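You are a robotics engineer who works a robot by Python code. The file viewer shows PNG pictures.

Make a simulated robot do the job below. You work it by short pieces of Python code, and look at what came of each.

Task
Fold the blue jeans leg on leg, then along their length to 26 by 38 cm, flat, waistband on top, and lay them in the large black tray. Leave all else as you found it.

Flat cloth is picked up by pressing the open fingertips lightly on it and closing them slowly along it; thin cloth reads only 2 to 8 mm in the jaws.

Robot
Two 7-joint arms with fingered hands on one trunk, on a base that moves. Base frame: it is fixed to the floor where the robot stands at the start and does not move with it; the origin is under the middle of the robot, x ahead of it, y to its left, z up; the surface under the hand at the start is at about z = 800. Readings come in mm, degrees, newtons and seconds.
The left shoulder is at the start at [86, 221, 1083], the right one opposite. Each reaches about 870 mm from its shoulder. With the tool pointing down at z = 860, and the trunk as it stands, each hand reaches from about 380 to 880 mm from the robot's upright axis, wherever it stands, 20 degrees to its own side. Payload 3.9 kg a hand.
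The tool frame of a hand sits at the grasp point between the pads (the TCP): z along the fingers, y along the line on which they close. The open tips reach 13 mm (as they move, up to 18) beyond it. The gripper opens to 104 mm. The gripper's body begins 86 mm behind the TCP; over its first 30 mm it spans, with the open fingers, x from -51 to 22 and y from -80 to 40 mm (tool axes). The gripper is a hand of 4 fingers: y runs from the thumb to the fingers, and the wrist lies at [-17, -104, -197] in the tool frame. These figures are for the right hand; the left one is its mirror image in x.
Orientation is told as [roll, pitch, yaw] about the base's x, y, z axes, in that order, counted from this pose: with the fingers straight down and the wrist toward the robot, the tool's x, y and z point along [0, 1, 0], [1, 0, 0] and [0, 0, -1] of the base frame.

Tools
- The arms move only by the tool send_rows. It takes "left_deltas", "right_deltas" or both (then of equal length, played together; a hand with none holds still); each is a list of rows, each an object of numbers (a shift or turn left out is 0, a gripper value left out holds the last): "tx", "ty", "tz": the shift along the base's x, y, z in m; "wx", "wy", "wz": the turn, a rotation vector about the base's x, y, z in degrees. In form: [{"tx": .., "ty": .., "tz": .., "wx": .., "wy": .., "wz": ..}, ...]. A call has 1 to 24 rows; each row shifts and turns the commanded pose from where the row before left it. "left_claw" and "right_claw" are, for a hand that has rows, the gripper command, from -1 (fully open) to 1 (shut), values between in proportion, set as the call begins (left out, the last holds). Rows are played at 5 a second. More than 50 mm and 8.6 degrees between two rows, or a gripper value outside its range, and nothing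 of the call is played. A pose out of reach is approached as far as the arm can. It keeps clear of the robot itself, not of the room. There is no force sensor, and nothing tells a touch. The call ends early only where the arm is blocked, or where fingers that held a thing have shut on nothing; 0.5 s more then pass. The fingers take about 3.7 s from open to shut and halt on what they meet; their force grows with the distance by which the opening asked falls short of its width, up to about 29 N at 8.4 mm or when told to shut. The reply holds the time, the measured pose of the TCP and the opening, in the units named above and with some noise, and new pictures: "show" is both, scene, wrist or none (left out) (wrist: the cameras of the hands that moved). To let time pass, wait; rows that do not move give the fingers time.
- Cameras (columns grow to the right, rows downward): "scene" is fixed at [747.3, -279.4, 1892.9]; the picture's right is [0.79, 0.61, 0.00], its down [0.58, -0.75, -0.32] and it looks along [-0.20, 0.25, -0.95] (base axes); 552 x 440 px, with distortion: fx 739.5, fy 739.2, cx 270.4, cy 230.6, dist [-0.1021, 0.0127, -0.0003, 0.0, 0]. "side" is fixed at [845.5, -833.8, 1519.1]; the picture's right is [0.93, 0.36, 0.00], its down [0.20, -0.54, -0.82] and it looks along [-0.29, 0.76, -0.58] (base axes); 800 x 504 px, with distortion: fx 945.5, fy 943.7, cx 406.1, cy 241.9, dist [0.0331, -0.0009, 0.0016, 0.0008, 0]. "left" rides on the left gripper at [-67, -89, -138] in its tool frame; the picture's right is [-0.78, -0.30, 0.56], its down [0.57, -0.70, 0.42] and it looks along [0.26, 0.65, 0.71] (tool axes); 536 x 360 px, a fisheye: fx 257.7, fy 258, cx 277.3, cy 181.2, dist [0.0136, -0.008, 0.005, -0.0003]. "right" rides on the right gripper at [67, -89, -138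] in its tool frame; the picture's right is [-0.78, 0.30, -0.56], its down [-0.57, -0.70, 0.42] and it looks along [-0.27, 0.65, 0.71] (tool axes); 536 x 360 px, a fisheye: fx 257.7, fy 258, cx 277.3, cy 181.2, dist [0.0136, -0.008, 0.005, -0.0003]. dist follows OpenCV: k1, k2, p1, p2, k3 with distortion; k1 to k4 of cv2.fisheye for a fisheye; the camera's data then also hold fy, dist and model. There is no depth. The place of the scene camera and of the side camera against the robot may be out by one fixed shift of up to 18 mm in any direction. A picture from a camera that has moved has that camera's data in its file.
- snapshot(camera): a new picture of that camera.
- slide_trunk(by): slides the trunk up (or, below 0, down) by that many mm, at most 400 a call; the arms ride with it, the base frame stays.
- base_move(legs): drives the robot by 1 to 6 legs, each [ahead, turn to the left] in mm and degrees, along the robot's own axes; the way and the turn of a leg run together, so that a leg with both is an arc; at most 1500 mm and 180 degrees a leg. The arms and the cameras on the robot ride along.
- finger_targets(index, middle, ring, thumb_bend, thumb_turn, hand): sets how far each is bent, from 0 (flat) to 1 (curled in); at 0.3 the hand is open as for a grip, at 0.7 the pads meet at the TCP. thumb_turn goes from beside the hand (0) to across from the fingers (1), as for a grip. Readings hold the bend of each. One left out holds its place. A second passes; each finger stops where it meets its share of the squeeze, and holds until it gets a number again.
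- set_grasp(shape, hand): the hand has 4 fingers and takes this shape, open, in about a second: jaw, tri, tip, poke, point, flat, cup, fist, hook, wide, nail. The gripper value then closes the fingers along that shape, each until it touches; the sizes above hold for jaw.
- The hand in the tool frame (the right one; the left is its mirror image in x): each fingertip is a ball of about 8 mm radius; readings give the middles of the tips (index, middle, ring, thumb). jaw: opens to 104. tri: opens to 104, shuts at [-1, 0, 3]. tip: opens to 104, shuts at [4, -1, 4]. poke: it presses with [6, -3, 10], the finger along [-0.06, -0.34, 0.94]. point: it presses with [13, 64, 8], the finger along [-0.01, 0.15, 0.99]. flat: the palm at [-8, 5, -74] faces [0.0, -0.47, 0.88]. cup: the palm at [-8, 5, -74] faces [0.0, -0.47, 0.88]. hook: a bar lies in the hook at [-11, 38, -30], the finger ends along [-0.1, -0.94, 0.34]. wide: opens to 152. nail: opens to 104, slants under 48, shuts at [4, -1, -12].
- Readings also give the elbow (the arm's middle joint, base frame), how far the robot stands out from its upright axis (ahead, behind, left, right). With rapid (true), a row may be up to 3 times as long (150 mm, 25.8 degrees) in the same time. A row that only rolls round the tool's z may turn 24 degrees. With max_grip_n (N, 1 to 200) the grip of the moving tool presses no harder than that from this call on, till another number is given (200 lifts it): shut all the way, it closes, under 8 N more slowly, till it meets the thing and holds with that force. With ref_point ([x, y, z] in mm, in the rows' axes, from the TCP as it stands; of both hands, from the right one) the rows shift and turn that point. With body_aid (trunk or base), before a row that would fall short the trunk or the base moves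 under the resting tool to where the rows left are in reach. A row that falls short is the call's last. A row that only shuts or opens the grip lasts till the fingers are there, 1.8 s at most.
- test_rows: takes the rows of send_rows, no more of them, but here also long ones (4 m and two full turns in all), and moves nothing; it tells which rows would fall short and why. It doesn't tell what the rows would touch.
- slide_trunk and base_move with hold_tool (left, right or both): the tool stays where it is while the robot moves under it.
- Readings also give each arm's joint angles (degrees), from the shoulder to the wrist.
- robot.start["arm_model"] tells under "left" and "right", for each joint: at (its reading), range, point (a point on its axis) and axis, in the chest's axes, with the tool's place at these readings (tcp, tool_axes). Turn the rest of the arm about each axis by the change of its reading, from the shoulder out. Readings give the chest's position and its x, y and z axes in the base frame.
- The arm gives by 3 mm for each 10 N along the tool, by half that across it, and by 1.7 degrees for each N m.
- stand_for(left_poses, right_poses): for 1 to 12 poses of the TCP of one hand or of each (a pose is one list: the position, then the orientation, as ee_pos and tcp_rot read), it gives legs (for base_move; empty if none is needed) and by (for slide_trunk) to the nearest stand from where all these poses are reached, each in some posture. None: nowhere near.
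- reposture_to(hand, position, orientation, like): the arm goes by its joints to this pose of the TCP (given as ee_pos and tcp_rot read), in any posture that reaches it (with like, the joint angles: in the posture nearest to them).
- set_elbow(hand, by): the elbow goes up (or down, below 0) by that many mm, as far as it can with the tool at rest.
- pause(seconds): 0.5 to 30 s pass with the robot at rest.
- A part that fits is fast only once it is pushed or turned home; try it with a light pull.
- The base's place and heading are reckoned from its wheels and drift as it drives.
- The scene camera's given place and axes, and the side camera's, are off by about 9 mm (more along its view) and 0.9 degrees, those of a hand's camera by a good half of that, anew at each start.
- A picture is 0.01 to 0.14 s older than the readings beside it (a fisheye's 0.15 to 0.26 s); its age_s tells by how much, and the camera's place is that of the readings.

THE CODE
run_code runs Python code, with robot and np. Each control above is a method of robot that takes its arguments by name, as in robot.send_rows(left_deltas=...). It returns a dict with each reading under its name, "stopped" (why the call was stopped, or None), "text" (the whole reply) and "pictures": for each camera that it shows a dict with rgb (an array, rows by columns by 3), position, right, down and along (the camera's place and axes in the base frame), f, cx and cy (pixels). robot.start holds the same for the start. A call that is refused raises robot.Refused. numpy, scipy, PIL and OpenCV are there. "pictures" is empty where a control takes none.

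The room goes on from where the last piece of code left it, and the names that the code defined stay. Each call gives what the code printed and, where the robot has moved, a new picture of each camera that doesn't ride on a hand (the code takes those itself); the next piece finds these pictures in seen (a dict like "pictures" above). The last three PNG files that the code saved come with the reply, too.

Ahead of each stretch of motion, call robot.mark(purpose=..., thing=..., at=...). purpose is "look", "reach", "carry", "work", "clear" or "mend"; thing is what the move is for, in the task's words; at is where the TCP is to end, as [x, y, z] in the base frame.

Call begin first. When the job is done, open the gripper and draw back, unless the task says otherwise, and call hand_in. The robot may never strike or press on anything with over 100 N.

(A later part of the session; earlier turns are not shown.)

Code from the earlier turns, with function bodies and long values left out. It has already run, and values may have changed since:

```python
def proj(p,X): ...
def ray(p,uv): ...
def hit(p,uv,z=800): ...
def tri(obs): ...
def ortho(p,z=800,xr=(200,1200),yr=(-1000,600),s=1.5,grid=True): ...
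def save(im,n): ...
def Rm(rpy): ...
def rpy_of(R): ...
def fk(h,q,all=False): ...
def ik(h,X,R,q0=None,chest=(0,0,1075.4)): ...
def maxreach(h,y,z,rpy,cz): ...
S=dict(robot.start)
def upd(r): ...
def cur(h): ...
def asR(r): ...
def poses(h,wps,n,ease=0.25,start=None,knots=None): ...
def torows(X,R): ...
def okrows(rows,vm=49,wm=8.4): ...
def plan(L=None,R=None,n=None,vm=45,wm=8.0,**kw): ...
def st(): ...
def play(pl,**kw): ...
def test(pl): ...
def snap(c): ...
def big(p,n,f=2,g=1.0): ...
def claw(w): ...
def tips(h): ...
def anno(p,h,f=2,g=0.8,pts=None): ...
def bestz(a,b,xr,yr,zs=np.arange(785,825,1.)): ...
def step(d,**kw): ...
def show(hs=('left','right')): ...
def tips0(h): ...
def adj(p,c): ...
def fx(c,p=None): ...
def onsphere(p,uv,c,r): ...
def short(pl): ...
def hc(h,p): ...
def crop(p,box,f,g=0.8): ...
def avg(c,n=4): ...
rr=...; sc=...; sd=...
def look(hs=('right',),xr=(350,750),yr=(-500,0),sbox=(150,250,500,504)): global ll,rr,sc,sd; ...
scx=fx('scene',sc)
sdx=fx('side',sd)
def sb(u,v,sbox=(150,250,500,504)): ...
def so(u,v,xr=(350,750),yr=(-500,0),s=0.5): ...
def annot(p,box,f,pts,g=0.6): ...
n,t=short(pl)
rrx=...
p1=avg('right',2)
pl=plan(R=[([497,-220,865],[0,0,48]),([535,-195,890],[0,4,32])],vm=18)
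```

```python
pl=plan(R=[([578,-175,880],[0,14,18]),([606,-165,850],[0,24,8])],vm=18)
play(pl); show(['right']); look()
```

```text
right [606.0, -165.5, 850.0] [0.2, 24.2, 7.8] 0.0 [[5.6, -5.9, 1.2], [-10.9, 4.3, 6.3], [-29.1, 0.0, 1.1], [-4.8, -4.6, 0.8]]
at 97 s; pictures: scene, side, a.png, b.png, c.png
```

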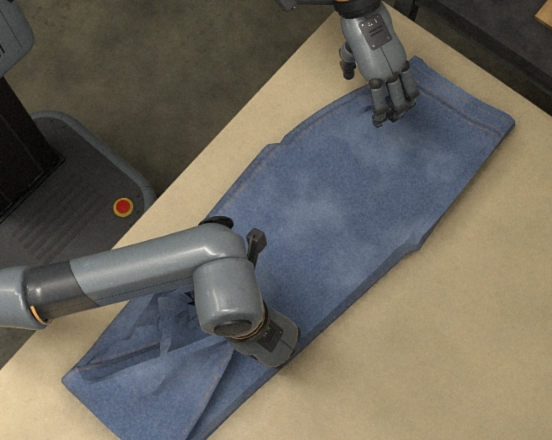

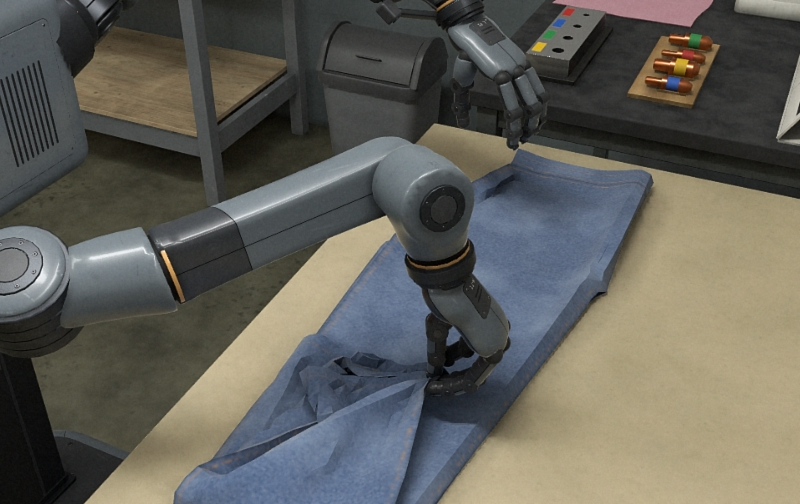

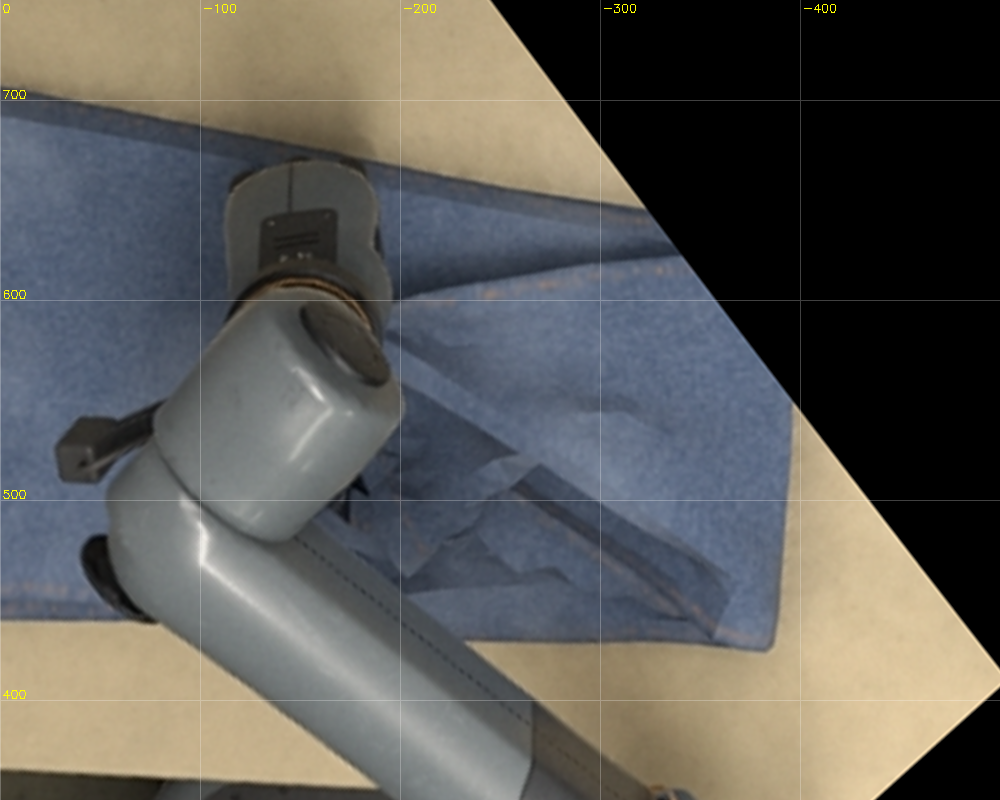

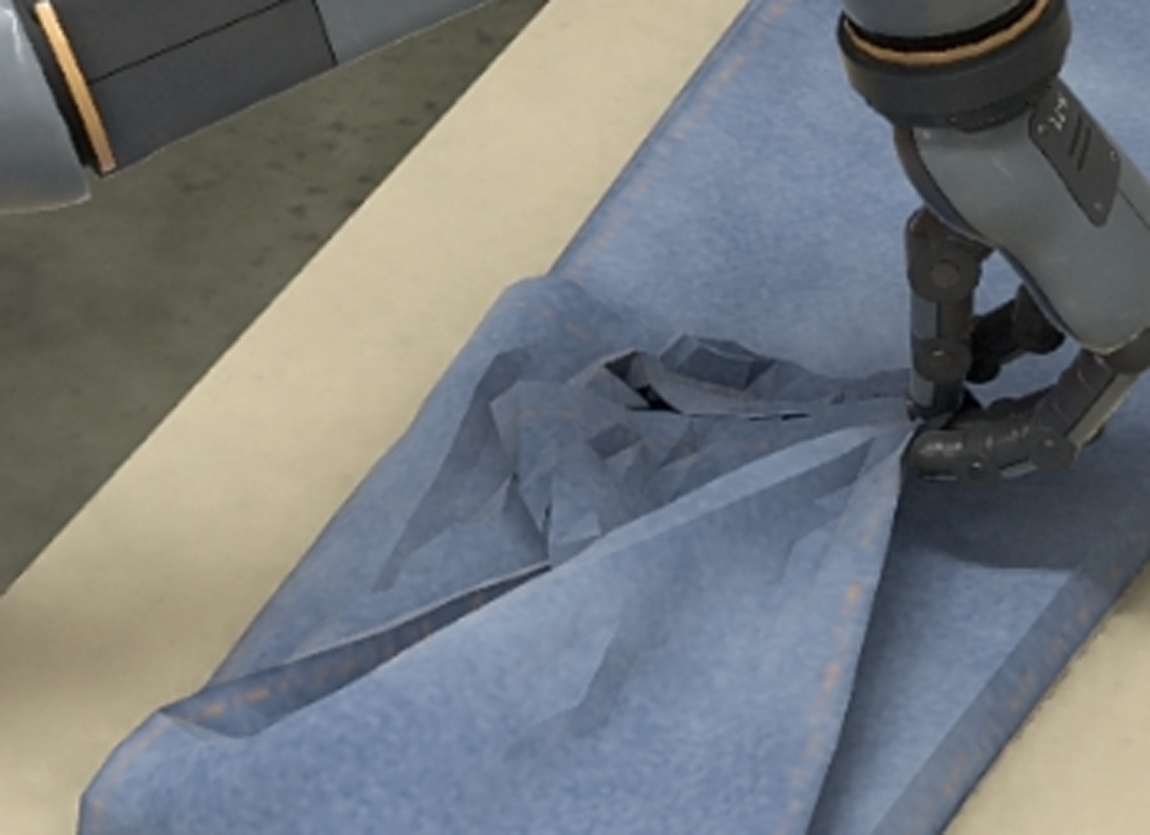

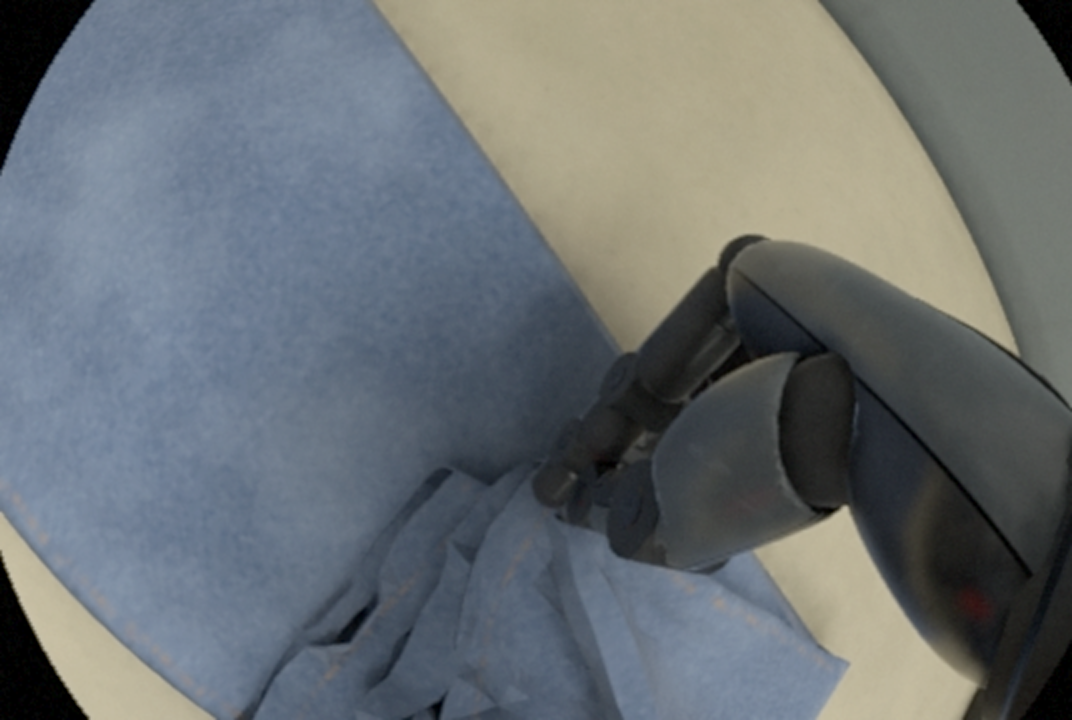

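```python
robot.mark(purpose='mend',thing='outer hem corner of the outer leg',at=[520,-120,930])
upd(robot.send_rows(right_deltas=[dict(tz=0.0005)]*5+[dict(tx=0.006,tz=0.008),dict(tx=0.004,tz=0.02,wy=-3),dict(tx=-0.012,ty=0.008,tz=0.025,wy=-5,wz=-5),dict(tx=-0.028,ty=0.014,tz=0.016,wy=-5,wz=-6),dict(tx=-0.03,ty=0.014,tz=0.006,wy=-4,wz=-6),dict(tx=-0.018,ty=0.008,wy=-2,wz=-4)],right_claw=claw(32)))
show(['right']); look()
```

```text
right [528.2, -121.2, 928.4] [-0.1, 5.1, -13.4] 30.6 [[9.3, 23.6, 4.6], [-11.3, 24.4, 3.9], [-31.8, 24.5, -0.4], [0.5, -25.1, 2.9]]
at 100 s; pictures: scene, side, a.png, b.png, c.png
```

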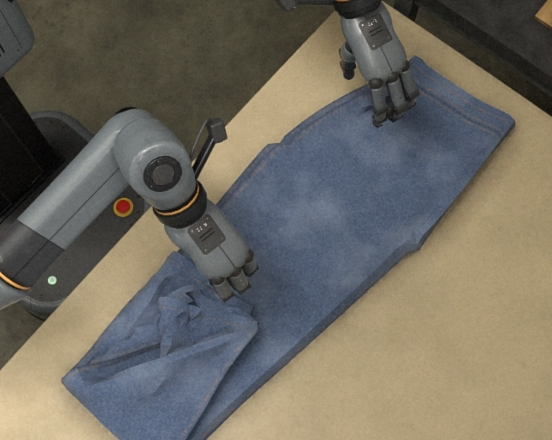

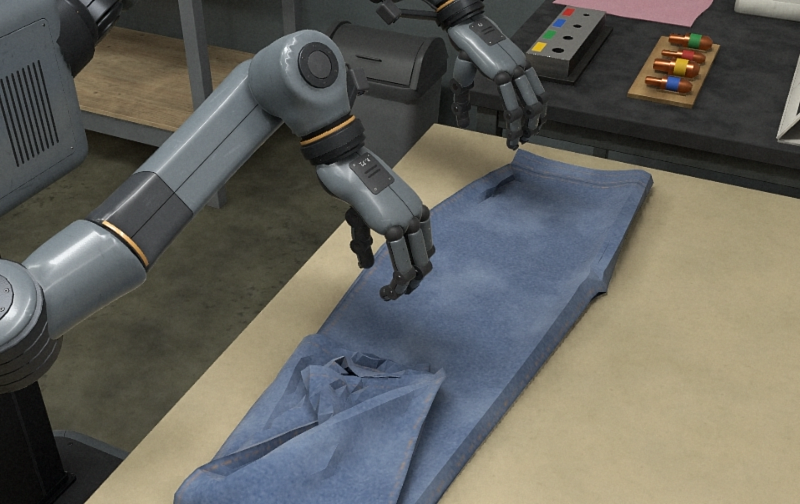

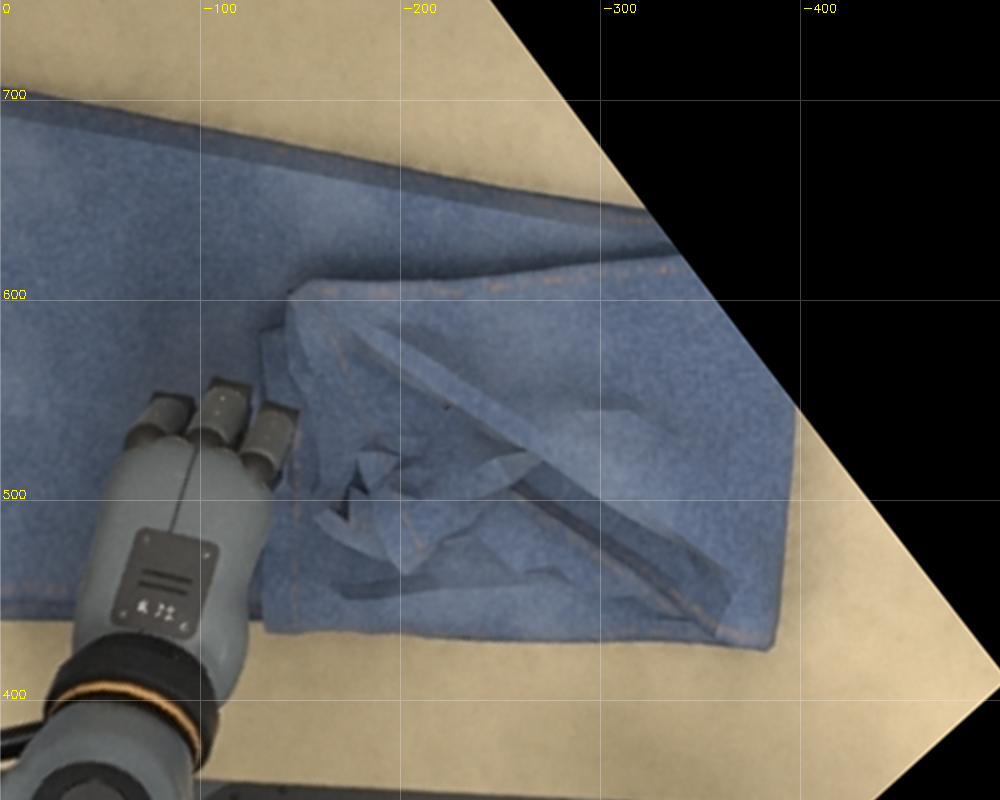

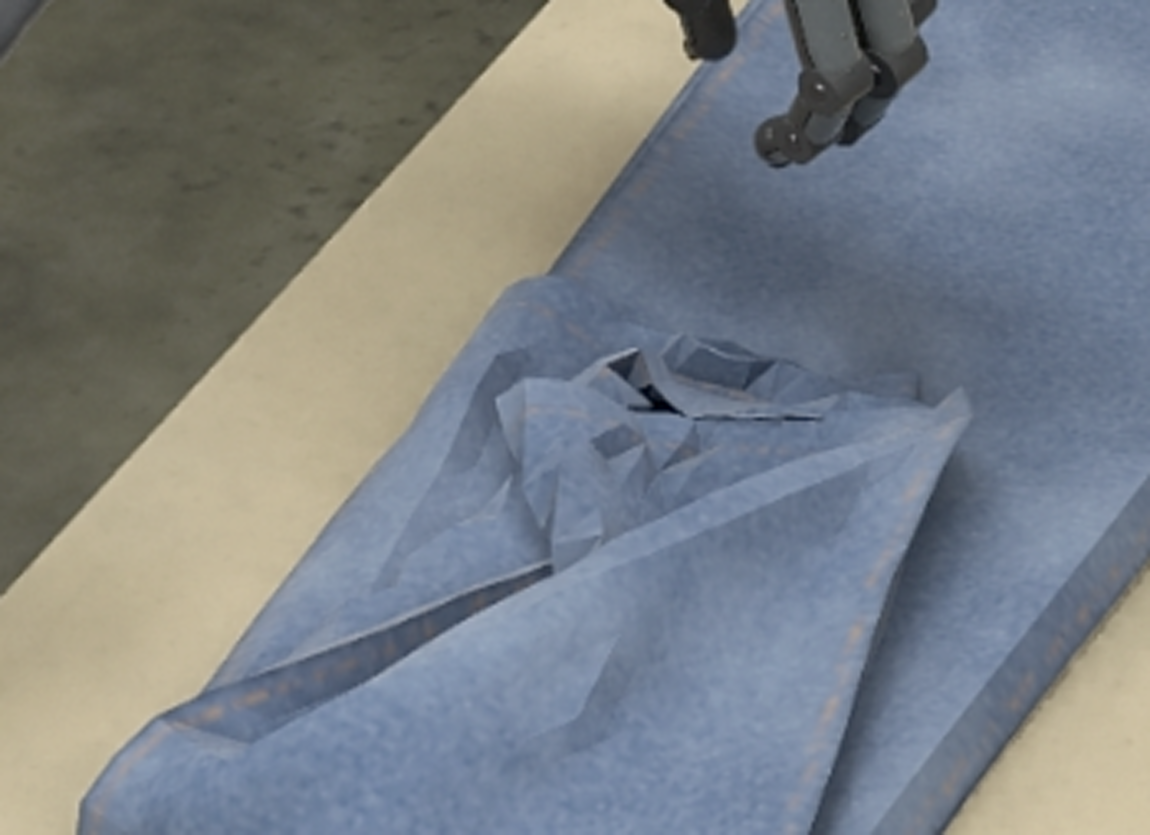

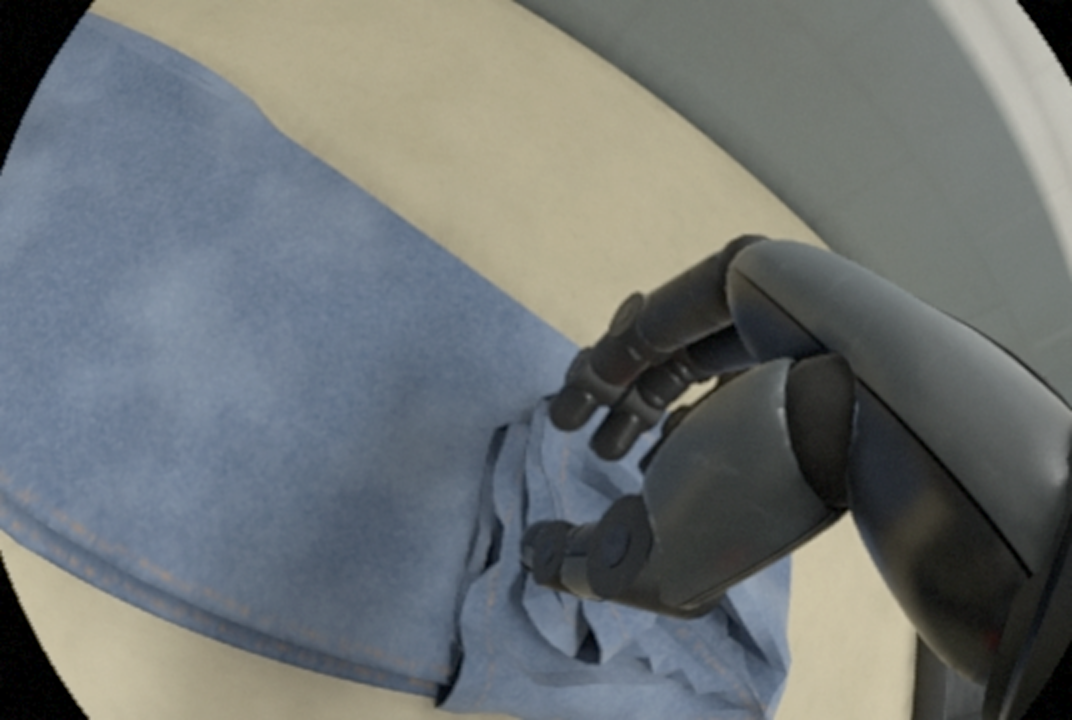

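```python
scx=fx('scene',sc); sdx=fx('side',sd); rrx=hc('right',rr)
print(tri([(scx,so(405,572)),(sdx,sb(497,400))]),tri([(scx,so(316,517)),(sdx,sb(636,350))]),tri([(scx,so(515,487)),(sdx,sb(551,565))]))
pl=plan(R=[([495,-185,900],[0,0,15]),([484,-216,856],[0,0,35])],vm=30)
n,t=short(pl); print(n,t)
if 'fall short' not in str(t):
    play(pl); show(['right']); print(tips('right'))
    look(); rrx=hc('right',rr); save(crop(rr,(150,140,390,340),5,0.7),'c.png')
```

```text
(array([ 469.4, -204.5,  838.3]), [0.4502516985084157, 0.4502516985084716]) (array([ 496.2, -159.8,  831.8]), [0.9428986342085128, 0.9428986342085145]) (array([ 511.7, -257.5,  831.3]), [1.8192487388569143, 1.8192487388569185])
8 ['every row is in reach']
right [484.3, -215.9, 856.1] [0.2, 0.1, 35.2] 30.6 [[9.3, 23.6, 4.6], [-11.3, 24.4, 3.9], [-31.8, 24.5, -0.4], [0.5, -25.1, 2.9]]
[[ 498.2 -194.7  851.5]
 [ 510.7 -211.1  852.1]
 [ 522.7 -227.8  856.3]
 [ 463.5 -230.   853.2]]
at 102 s; pictures: scene, side, a.png, b.png, c.png
```

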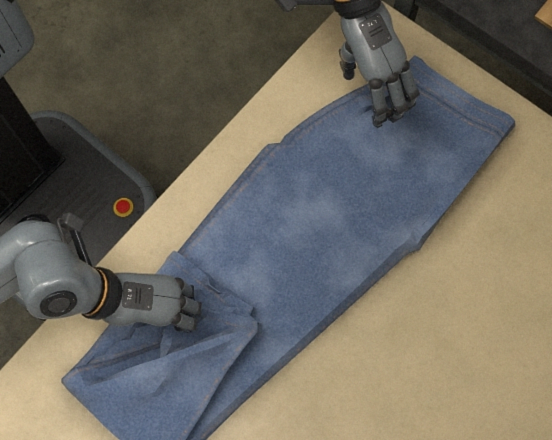

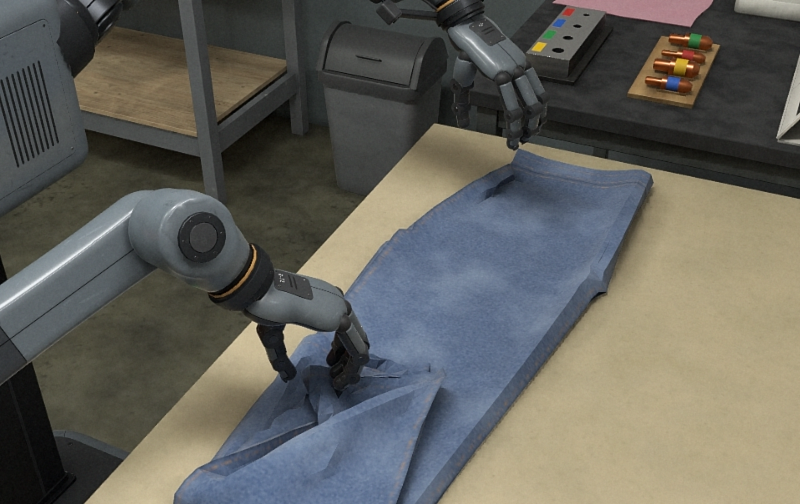

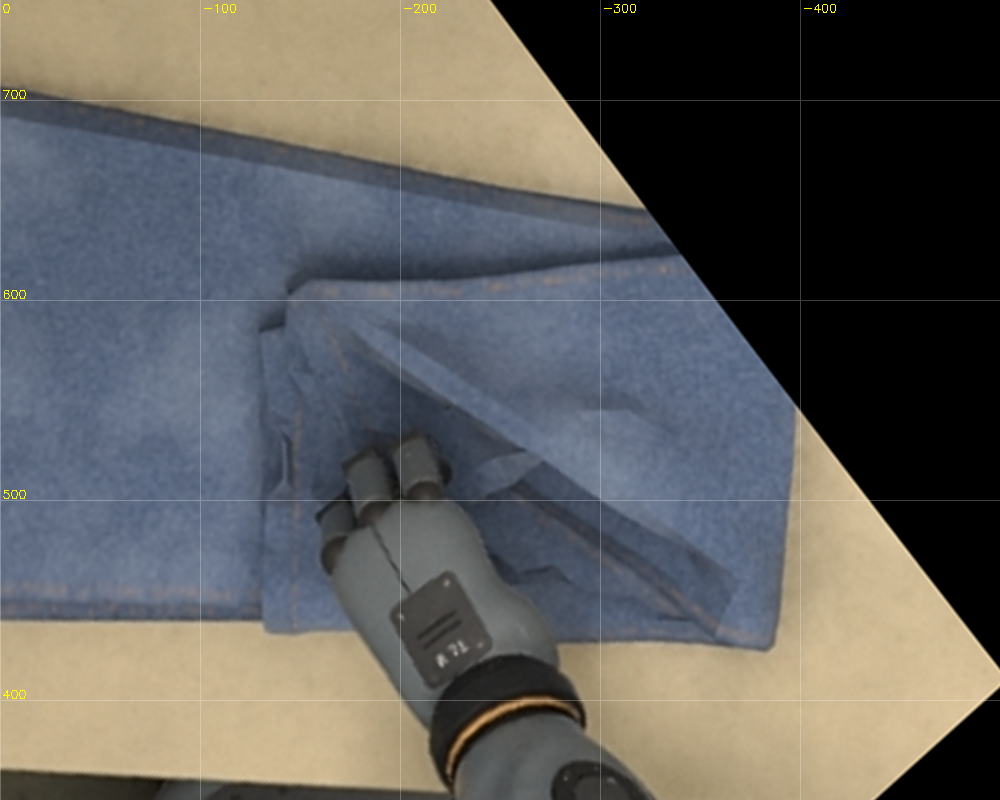

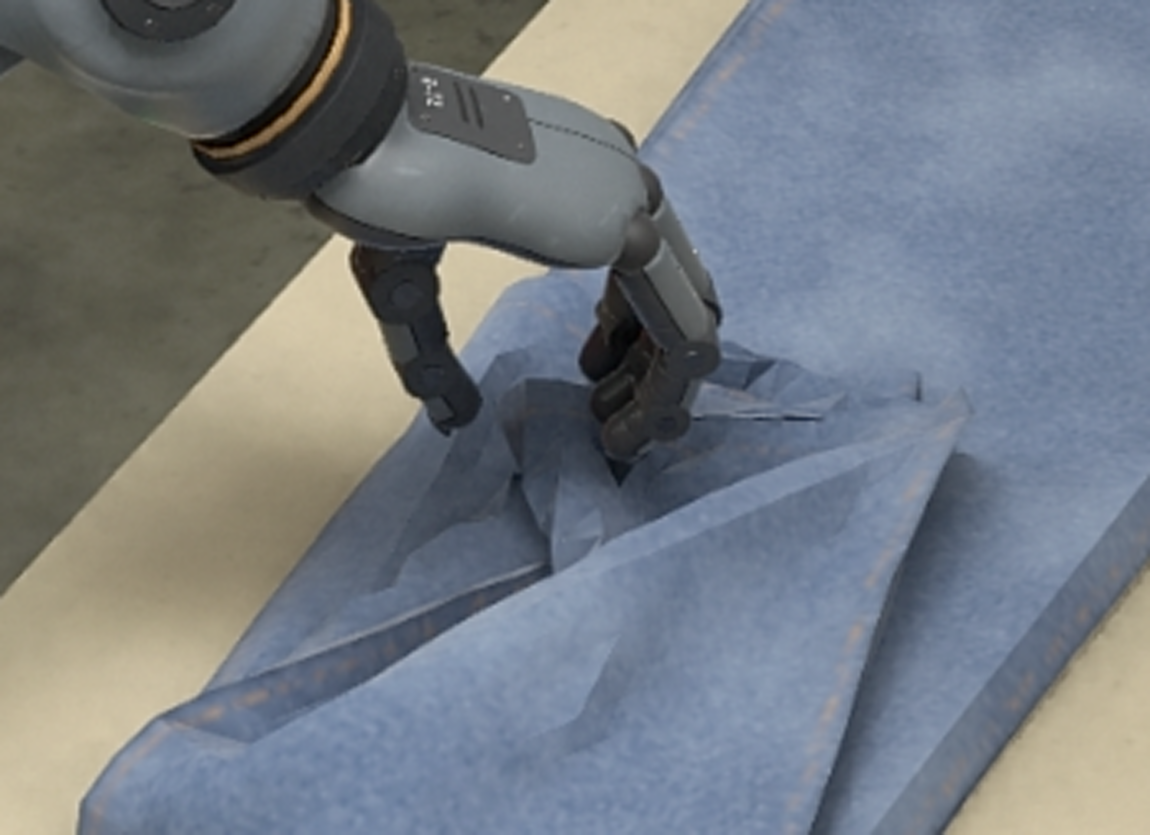

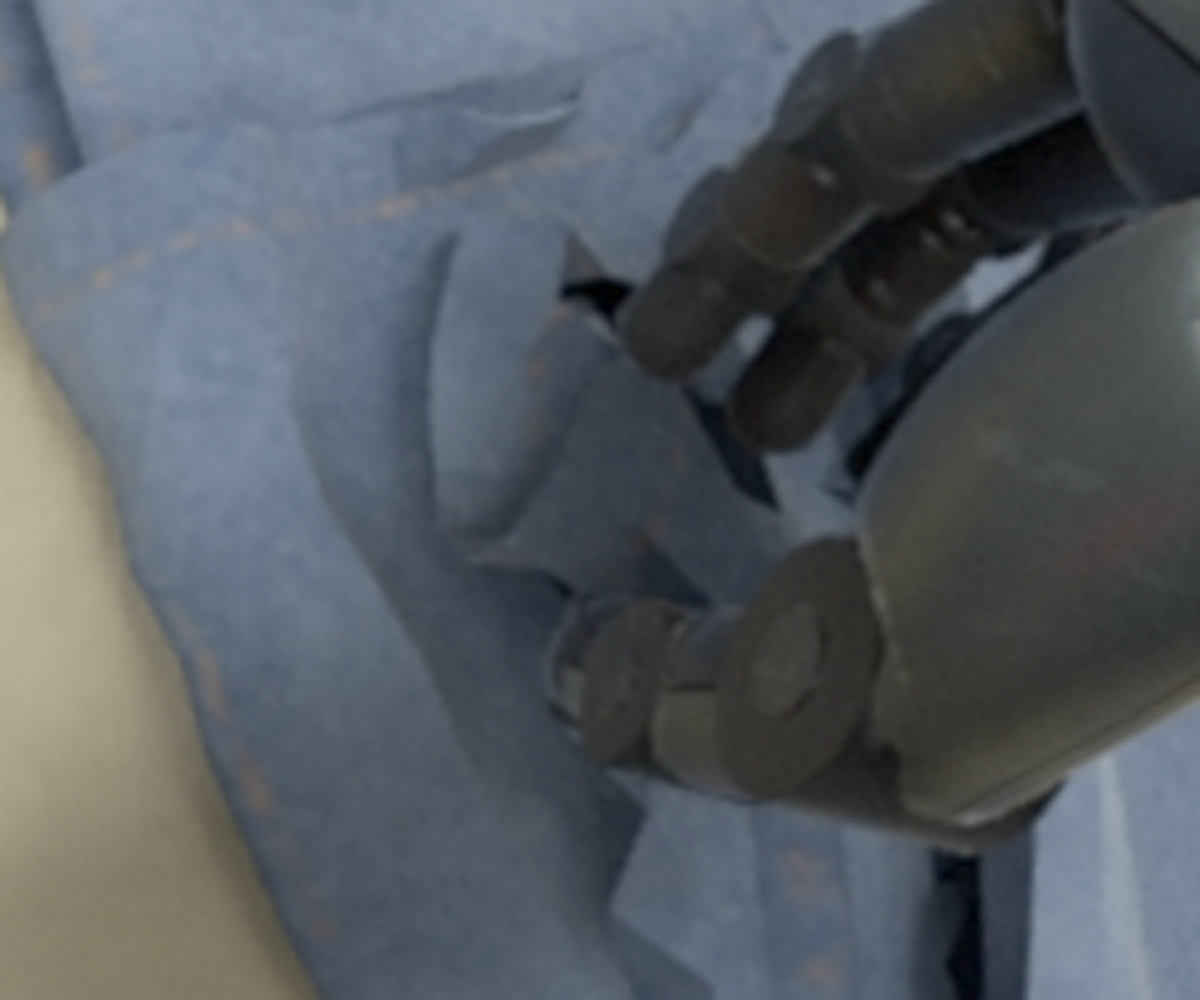

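```python
upd(robot.send_rows(right_deltas=[dict(tz=-0.008,tx=-0.001),dict(tz=-0.008,tx=-0.001),dict(tz=-0.004)]))
upd(robot.send_rows(right_deltas=[dict(tx=0)]*8,right_claw=1)); show(['right']); print(S['stopped'])
pl=plan(R=[([476,-207,862],[0,-2,30]),([455,-185,872],[0,-8,14])],vm=15)
play(pl); show(['right']); look()
```

```text
right [481.8, -215.3, 835.5] [0.2, 0.1, 35.1] 0.0 [[6.7, 1.6, 3.7], [-11.6, 2.9, 4.6], [-29.1, 1.2, 0.0], [-1.5, -9.1, 3.2]]
None
right [455.3, -185.3, 872.4] [0.0, -8.0, 13.9] 0.0 [[7.5, 0.3, 4.0], [-11.6, 2.9, 4.6], [-29.1, 1.2, 0.0], [-1.5, -9.1, 3.2]]
at 108 s; pictures: scene, side, a.png, b.png, c.png
```

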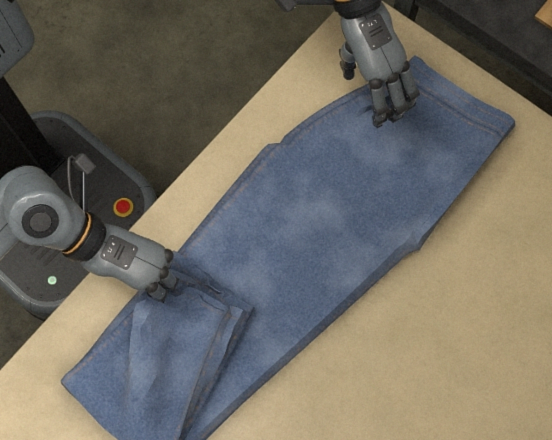

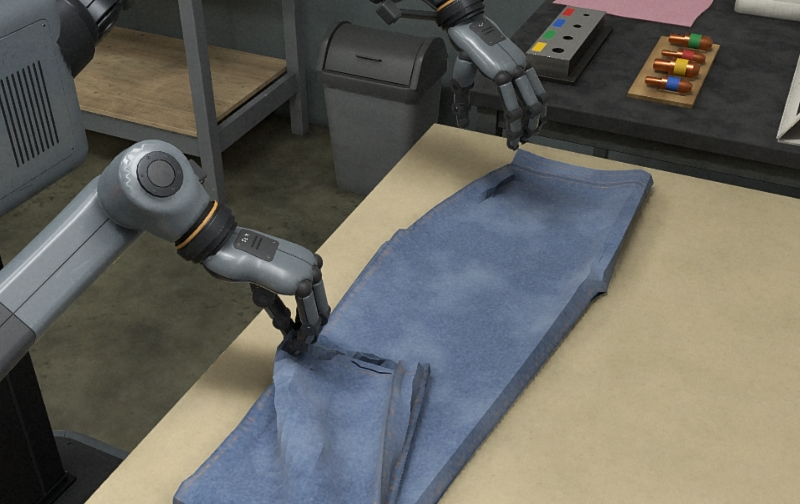

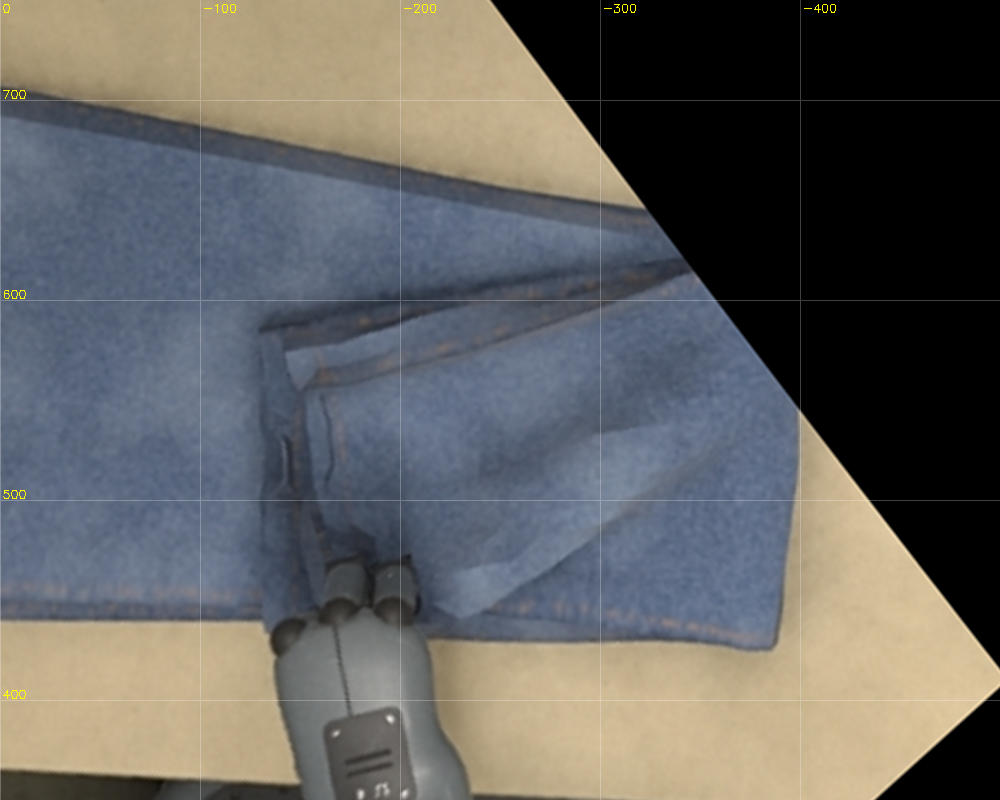

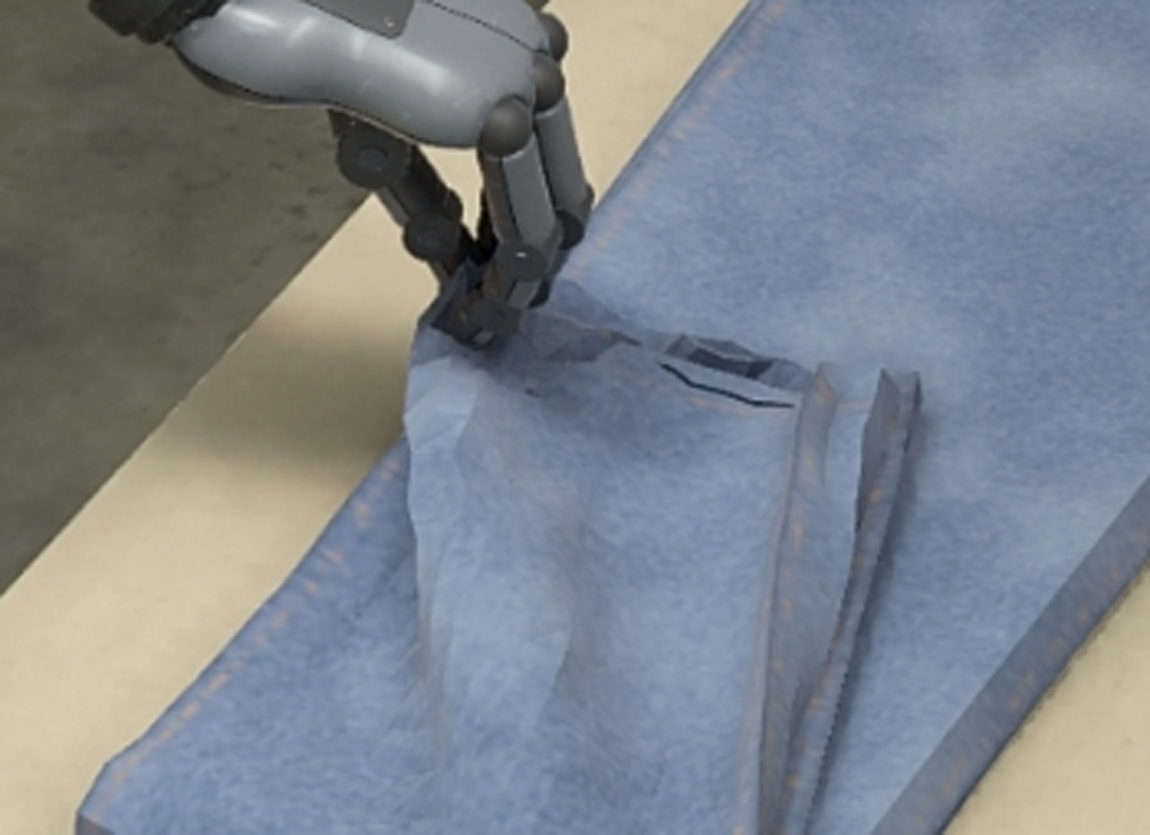

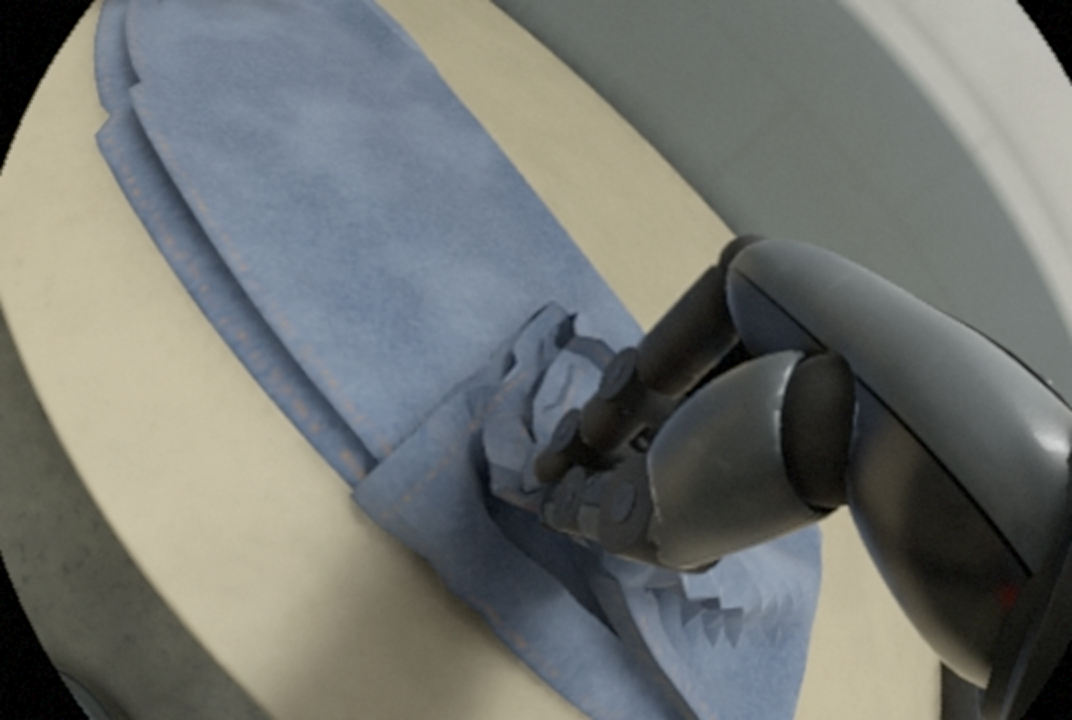

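```python
pl=plan(R=[([460,-168,846],[0,-18,2])],vm=12)
play(pl); show(['right'])
robot.mark(purpose='clear',thing='hems of the blue jeans',at=[440,-230,930])
upd(robot.send_rows(right_deltas=[dict(tz=0.0005)]*5+[dict(tx=-0.008,tz=0.004),dict(tx=-0.010,tz=0.014),dict(tx=-0.004,ty=-0.012,tz=0.025,wy=3,wz=4),dict(ty=-0.032,tz=0.025,wy=4,wz=6),dict(ty=-0.042,tz=0.014,wy=4,wz=7),dict(ty=-0.045,tz=0.005,wy=3,wz=7),dict(ty=-0.045,wy=2,wz=7),dict(ty=-0.045,wz=7),dict(ty=-0.04,wz=7),dict(ty=-0.02,wz=4)],right_claw=claw(50)))
show(['right']); look()
```

```text
right [460.0, -168.2, 846.2] [-0.2, -17.8, 2.1] 0.0 [[6.8, 1.1, 2.7], [-11.6, 2.9, 4.6], [-29.1, 1.2, 0.0], [-1.8, -8.6, 2.8]]
right [437.8, -449.5, 935.5] [4.2, -2.8, 50.5] 49.6 [[9.6, 33.5, 3.6], [-10.9, 32.3, 4.2], [-32.4, 33.4, 0.1], [0.6, -34.0, 3.2]]
at 114 s; pictures: scene, side, a.png, b.png, c.png
```

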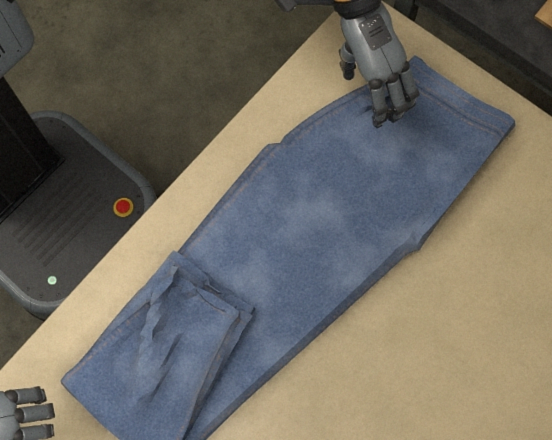

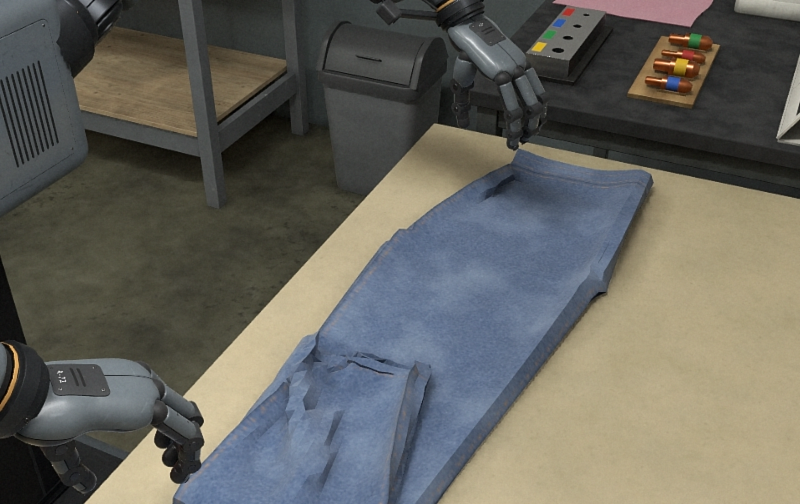

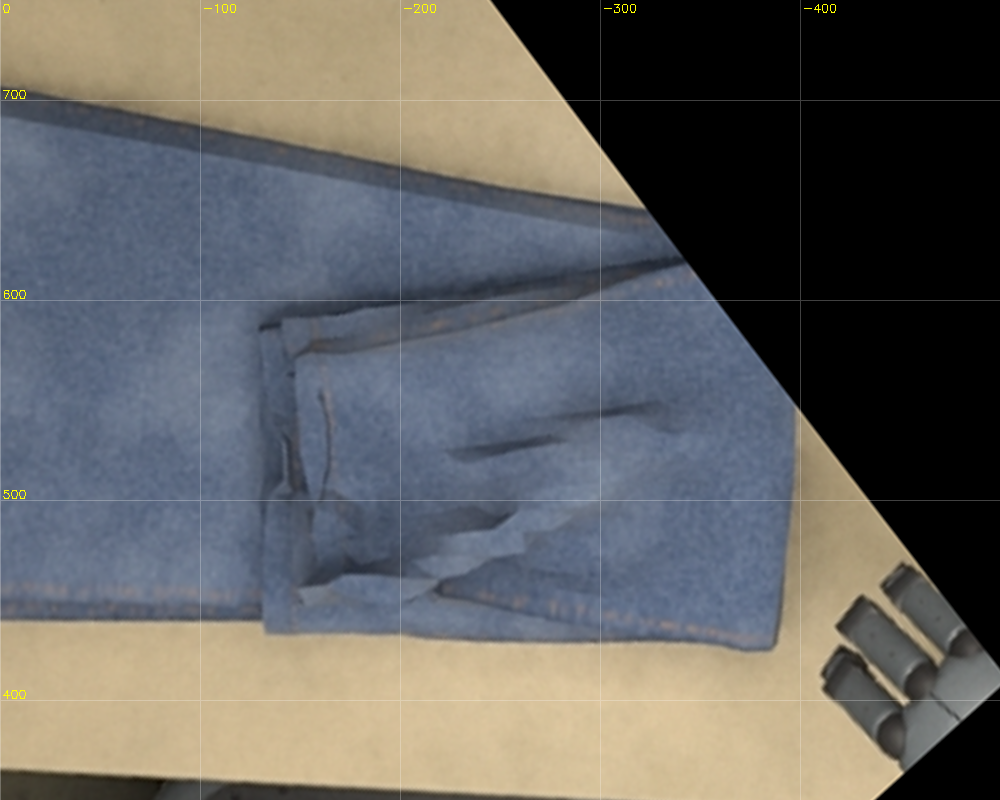

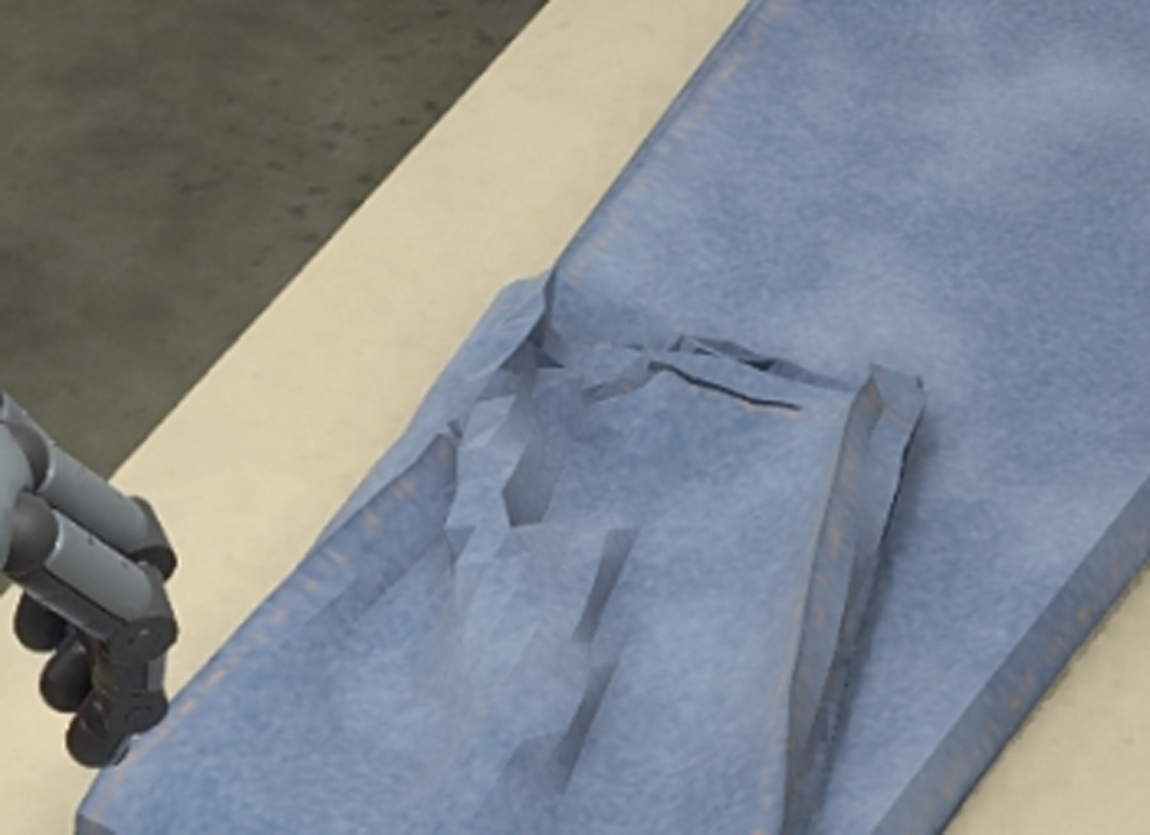

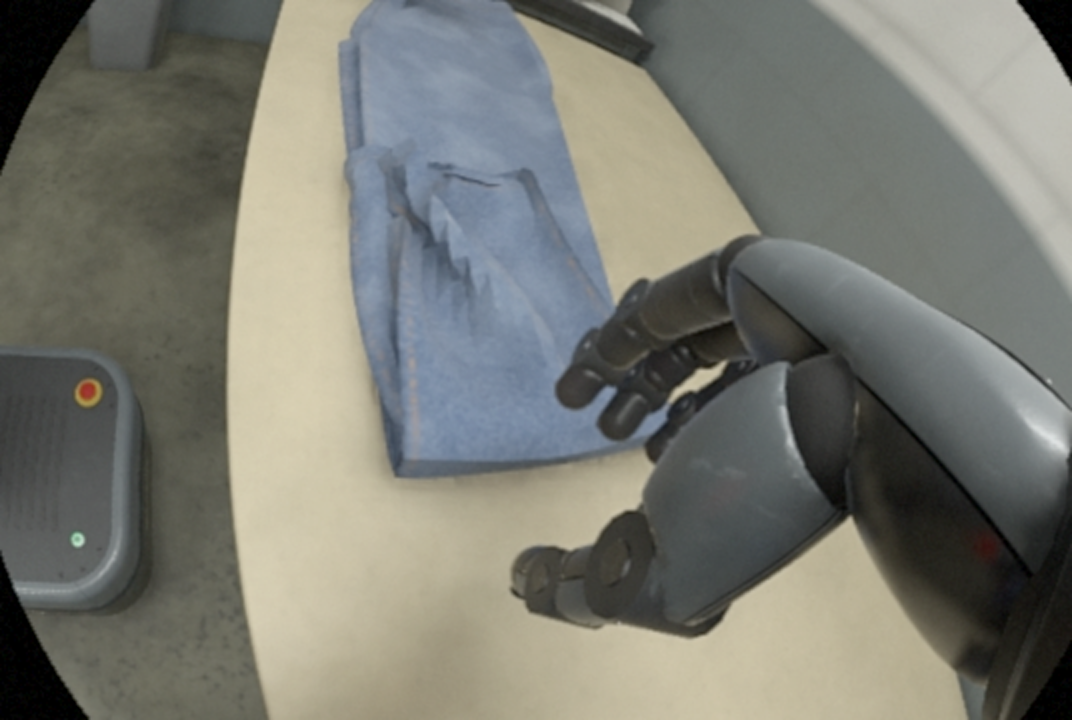

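```python
robot.mark(purpose='reach',thing='waistband of the blue jeans',at=[625,325,875])
upd(robot.base_move(legs=[[140,0]])); st()
LA=[([660,270,930],[0,-2,-55]),([625,322,880],[0,0,-93])]
LF=[([625,322,814],[0,0,-93]),([622,200,990],[0,5,-93]),([612,-20,1085],[0,18,-93]),([604,-200,990],[0,32,-93]),([598,-290,870],[0,42,-93])]
print(short(plan(L=LA))); print(short(plan(L=LA+LF)))
def ikw(h,X,rpy,q0=None):
    c=np.array(S['chest position']); A=np.array(S['chest axes'])
    return ik(h,A@(np.array(X,float)-c),A@asR(rpy),q0,(0,0,0))
q=[40,50,-40,90,70,-90,90]
for X,rpy in LA[1:]+LF:
    q,e=ikw('left',X,rpy,q); print(X,q,round(e,1))
```

```text
left [684.7, 188.3, 944.8] [0.1, -4.9, -20.1] w 74.3 elbow [237.1, 319.0, 1187.0] q [-45.5, 115.1, 41.9, 110.1, 101.8, -36.1, 11.7]
right [577.6, -460.0, 936.0] [4.1, -2.6, 50.2] w 49.6 elbow [215.9, -652.9, 989.1] q [19.3, 68.8, 1.5, 118.4, 97.2, -80.2, -15.3]
t 115.8 base [91.2, -158.0, -4.4] chest [87.3, -155.3, 1072.5] stopped None
(12, ['left hand would fall short: row 8, 9, 10, 11 (row 8: joint 1, 5 at its end (1 is at the shoulder); short by 4.0 mm and 2.0 degrees; another posture of'])
(47, ['left hand would fall short: row 7, 8, 9, 10, 11, 17, 18, 19, 20, 21, 22, 23, 24 (row 7: joint 1, 5 at its end (1 is at the shoulder); short by 14.0 mm'])
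[625, 322, 880] [  31.1   65.4    3.6   68.1   97.5 -115.   -85.2] 0.0
[625, 322, 814] [  27.3   62.2    1.2   66.3   94.4 -109.5  -90.7] 0.0
[622, 200, 990] [  36.9   67.6    2.6   91.8  106.5 -114.5  -56.9] 0.0
[612, -20, 1085] [  70.1   54.   -22.3  101.5  103.9 -115.   -23. ] 0.0
[604, -200, 990] [  80.4   28.8  -46.7   93.2   86.4 -109.7  -11.3] 0.0
[598, -290, 870] [  82.6    8.8  -63.    72.6   76.5 -102.2  -12.1] 0.0
at 116 s; pictures: scene, side
```

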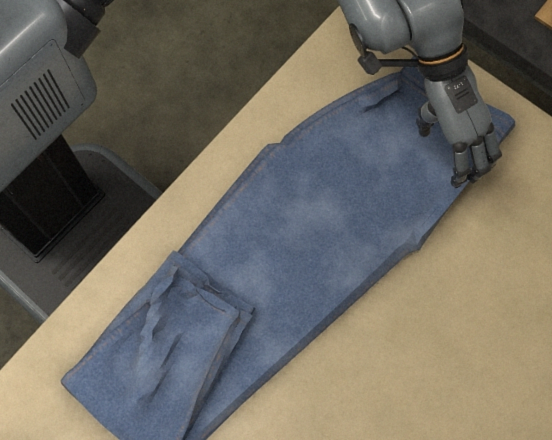

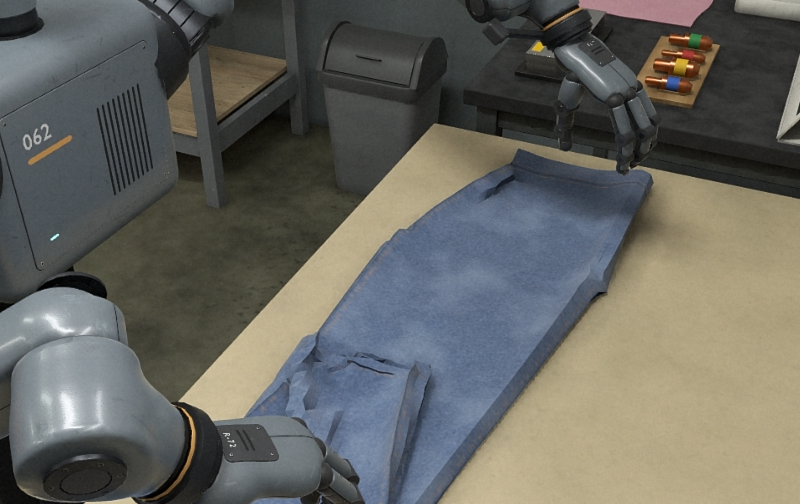

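```python
q0=np.array(S['left_joint angles']); q1,e=ikw('left',[625,322,905],[0,0,-93],[40,72,-10,68,100,-108,-78]); print(q1,e)
c=np.array(S['chest position']); A=np.array(S['chest axes'])
for s in np.linspace(0,1,9):
    X,R,pts=fk('left',q0+(q1-q0)*s,True); print(A.T@X+c,rpy_of(A.T@R),'elbow',A.T@pts[3]+c)
```

```text
[  33.8   72.9   -5.1   67.6  107.  -111.7  -84.7] 0.00013699336845051635
[683.8 188.1 944.2] [  0.   -4.8 -20.1] elbow [ 235.9  319.6 1187.2]
[677.5 263.1 967. ] [  6.5  -2.5 -20.9] elbow [ 218.9  330.2 1172. ]
[660.8 322.6 976.6] [  9.7   0.8 -23.2] elbow [ 209.  339. 1151.]
[641.1 363.8 972.8] [ 10.1   4.3 -27.9] elbow [ 207.5  345.3 1126.1]
[624.4 385.9 958.9] [  8.3   7.1 -35.7] elbow [ 215.   348.2 1099.9]
[614.2 390.  940.1] [  5.1   8.2 -46.6] elbow [ 231.3  347.  1075. ]
[611.7 378.4 921.9] [  1.9   7.2 -60.2] elbow [ 255.4  341.1 1053.8]
[616.  354.4 909.1] [ -0.1   4.1 -75.8] elbow [ 285.9  329.9 1038.6]
[625. 322. 905.] [ -0.   0. -93.] elbow [ 320.5  313.2 1031.1]
at 116 s; pictures: none, as the robot has not moved
```

```python
upd(robot.reposture_to(hand='left',position=[625,322,905],orientation=[0,0,-93],like=[float(v) for v in q1])); st()
print(short(plan(L=LF)))
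ll=avg('left',2); llx=hc('left',ll); save(anno(llx,'left',g=0.7),'left.png')
save(ortho(llx,812,(450,800),(150,500),0.45),'o1.png')
```

```text
left [625.0, 322.0, 904.7] [-0.2, 0.1, -92.9] w 74.3 elbow [321.0, 313.0, 1027.9] q [33.3, 72.4, -3.8, 68.1, 106.3, -112.2, -84.1]
right [578.1, -460.2, 935.6] [4.1, -2.6, 50.2] w 49.6 elbow [216.0, -653.1, 988.0] q [19.4, 68.8, 1.5, 118.4, 97.3, -80.3, -15.3]
t 118.8 base [91.2, -158.0, -4.4] chest [88.0, -155.3, 1072.0] stopped None
(33, ['every row is in reach'])
at 119 s; pictures: scene, side, left.png, o1.png
```

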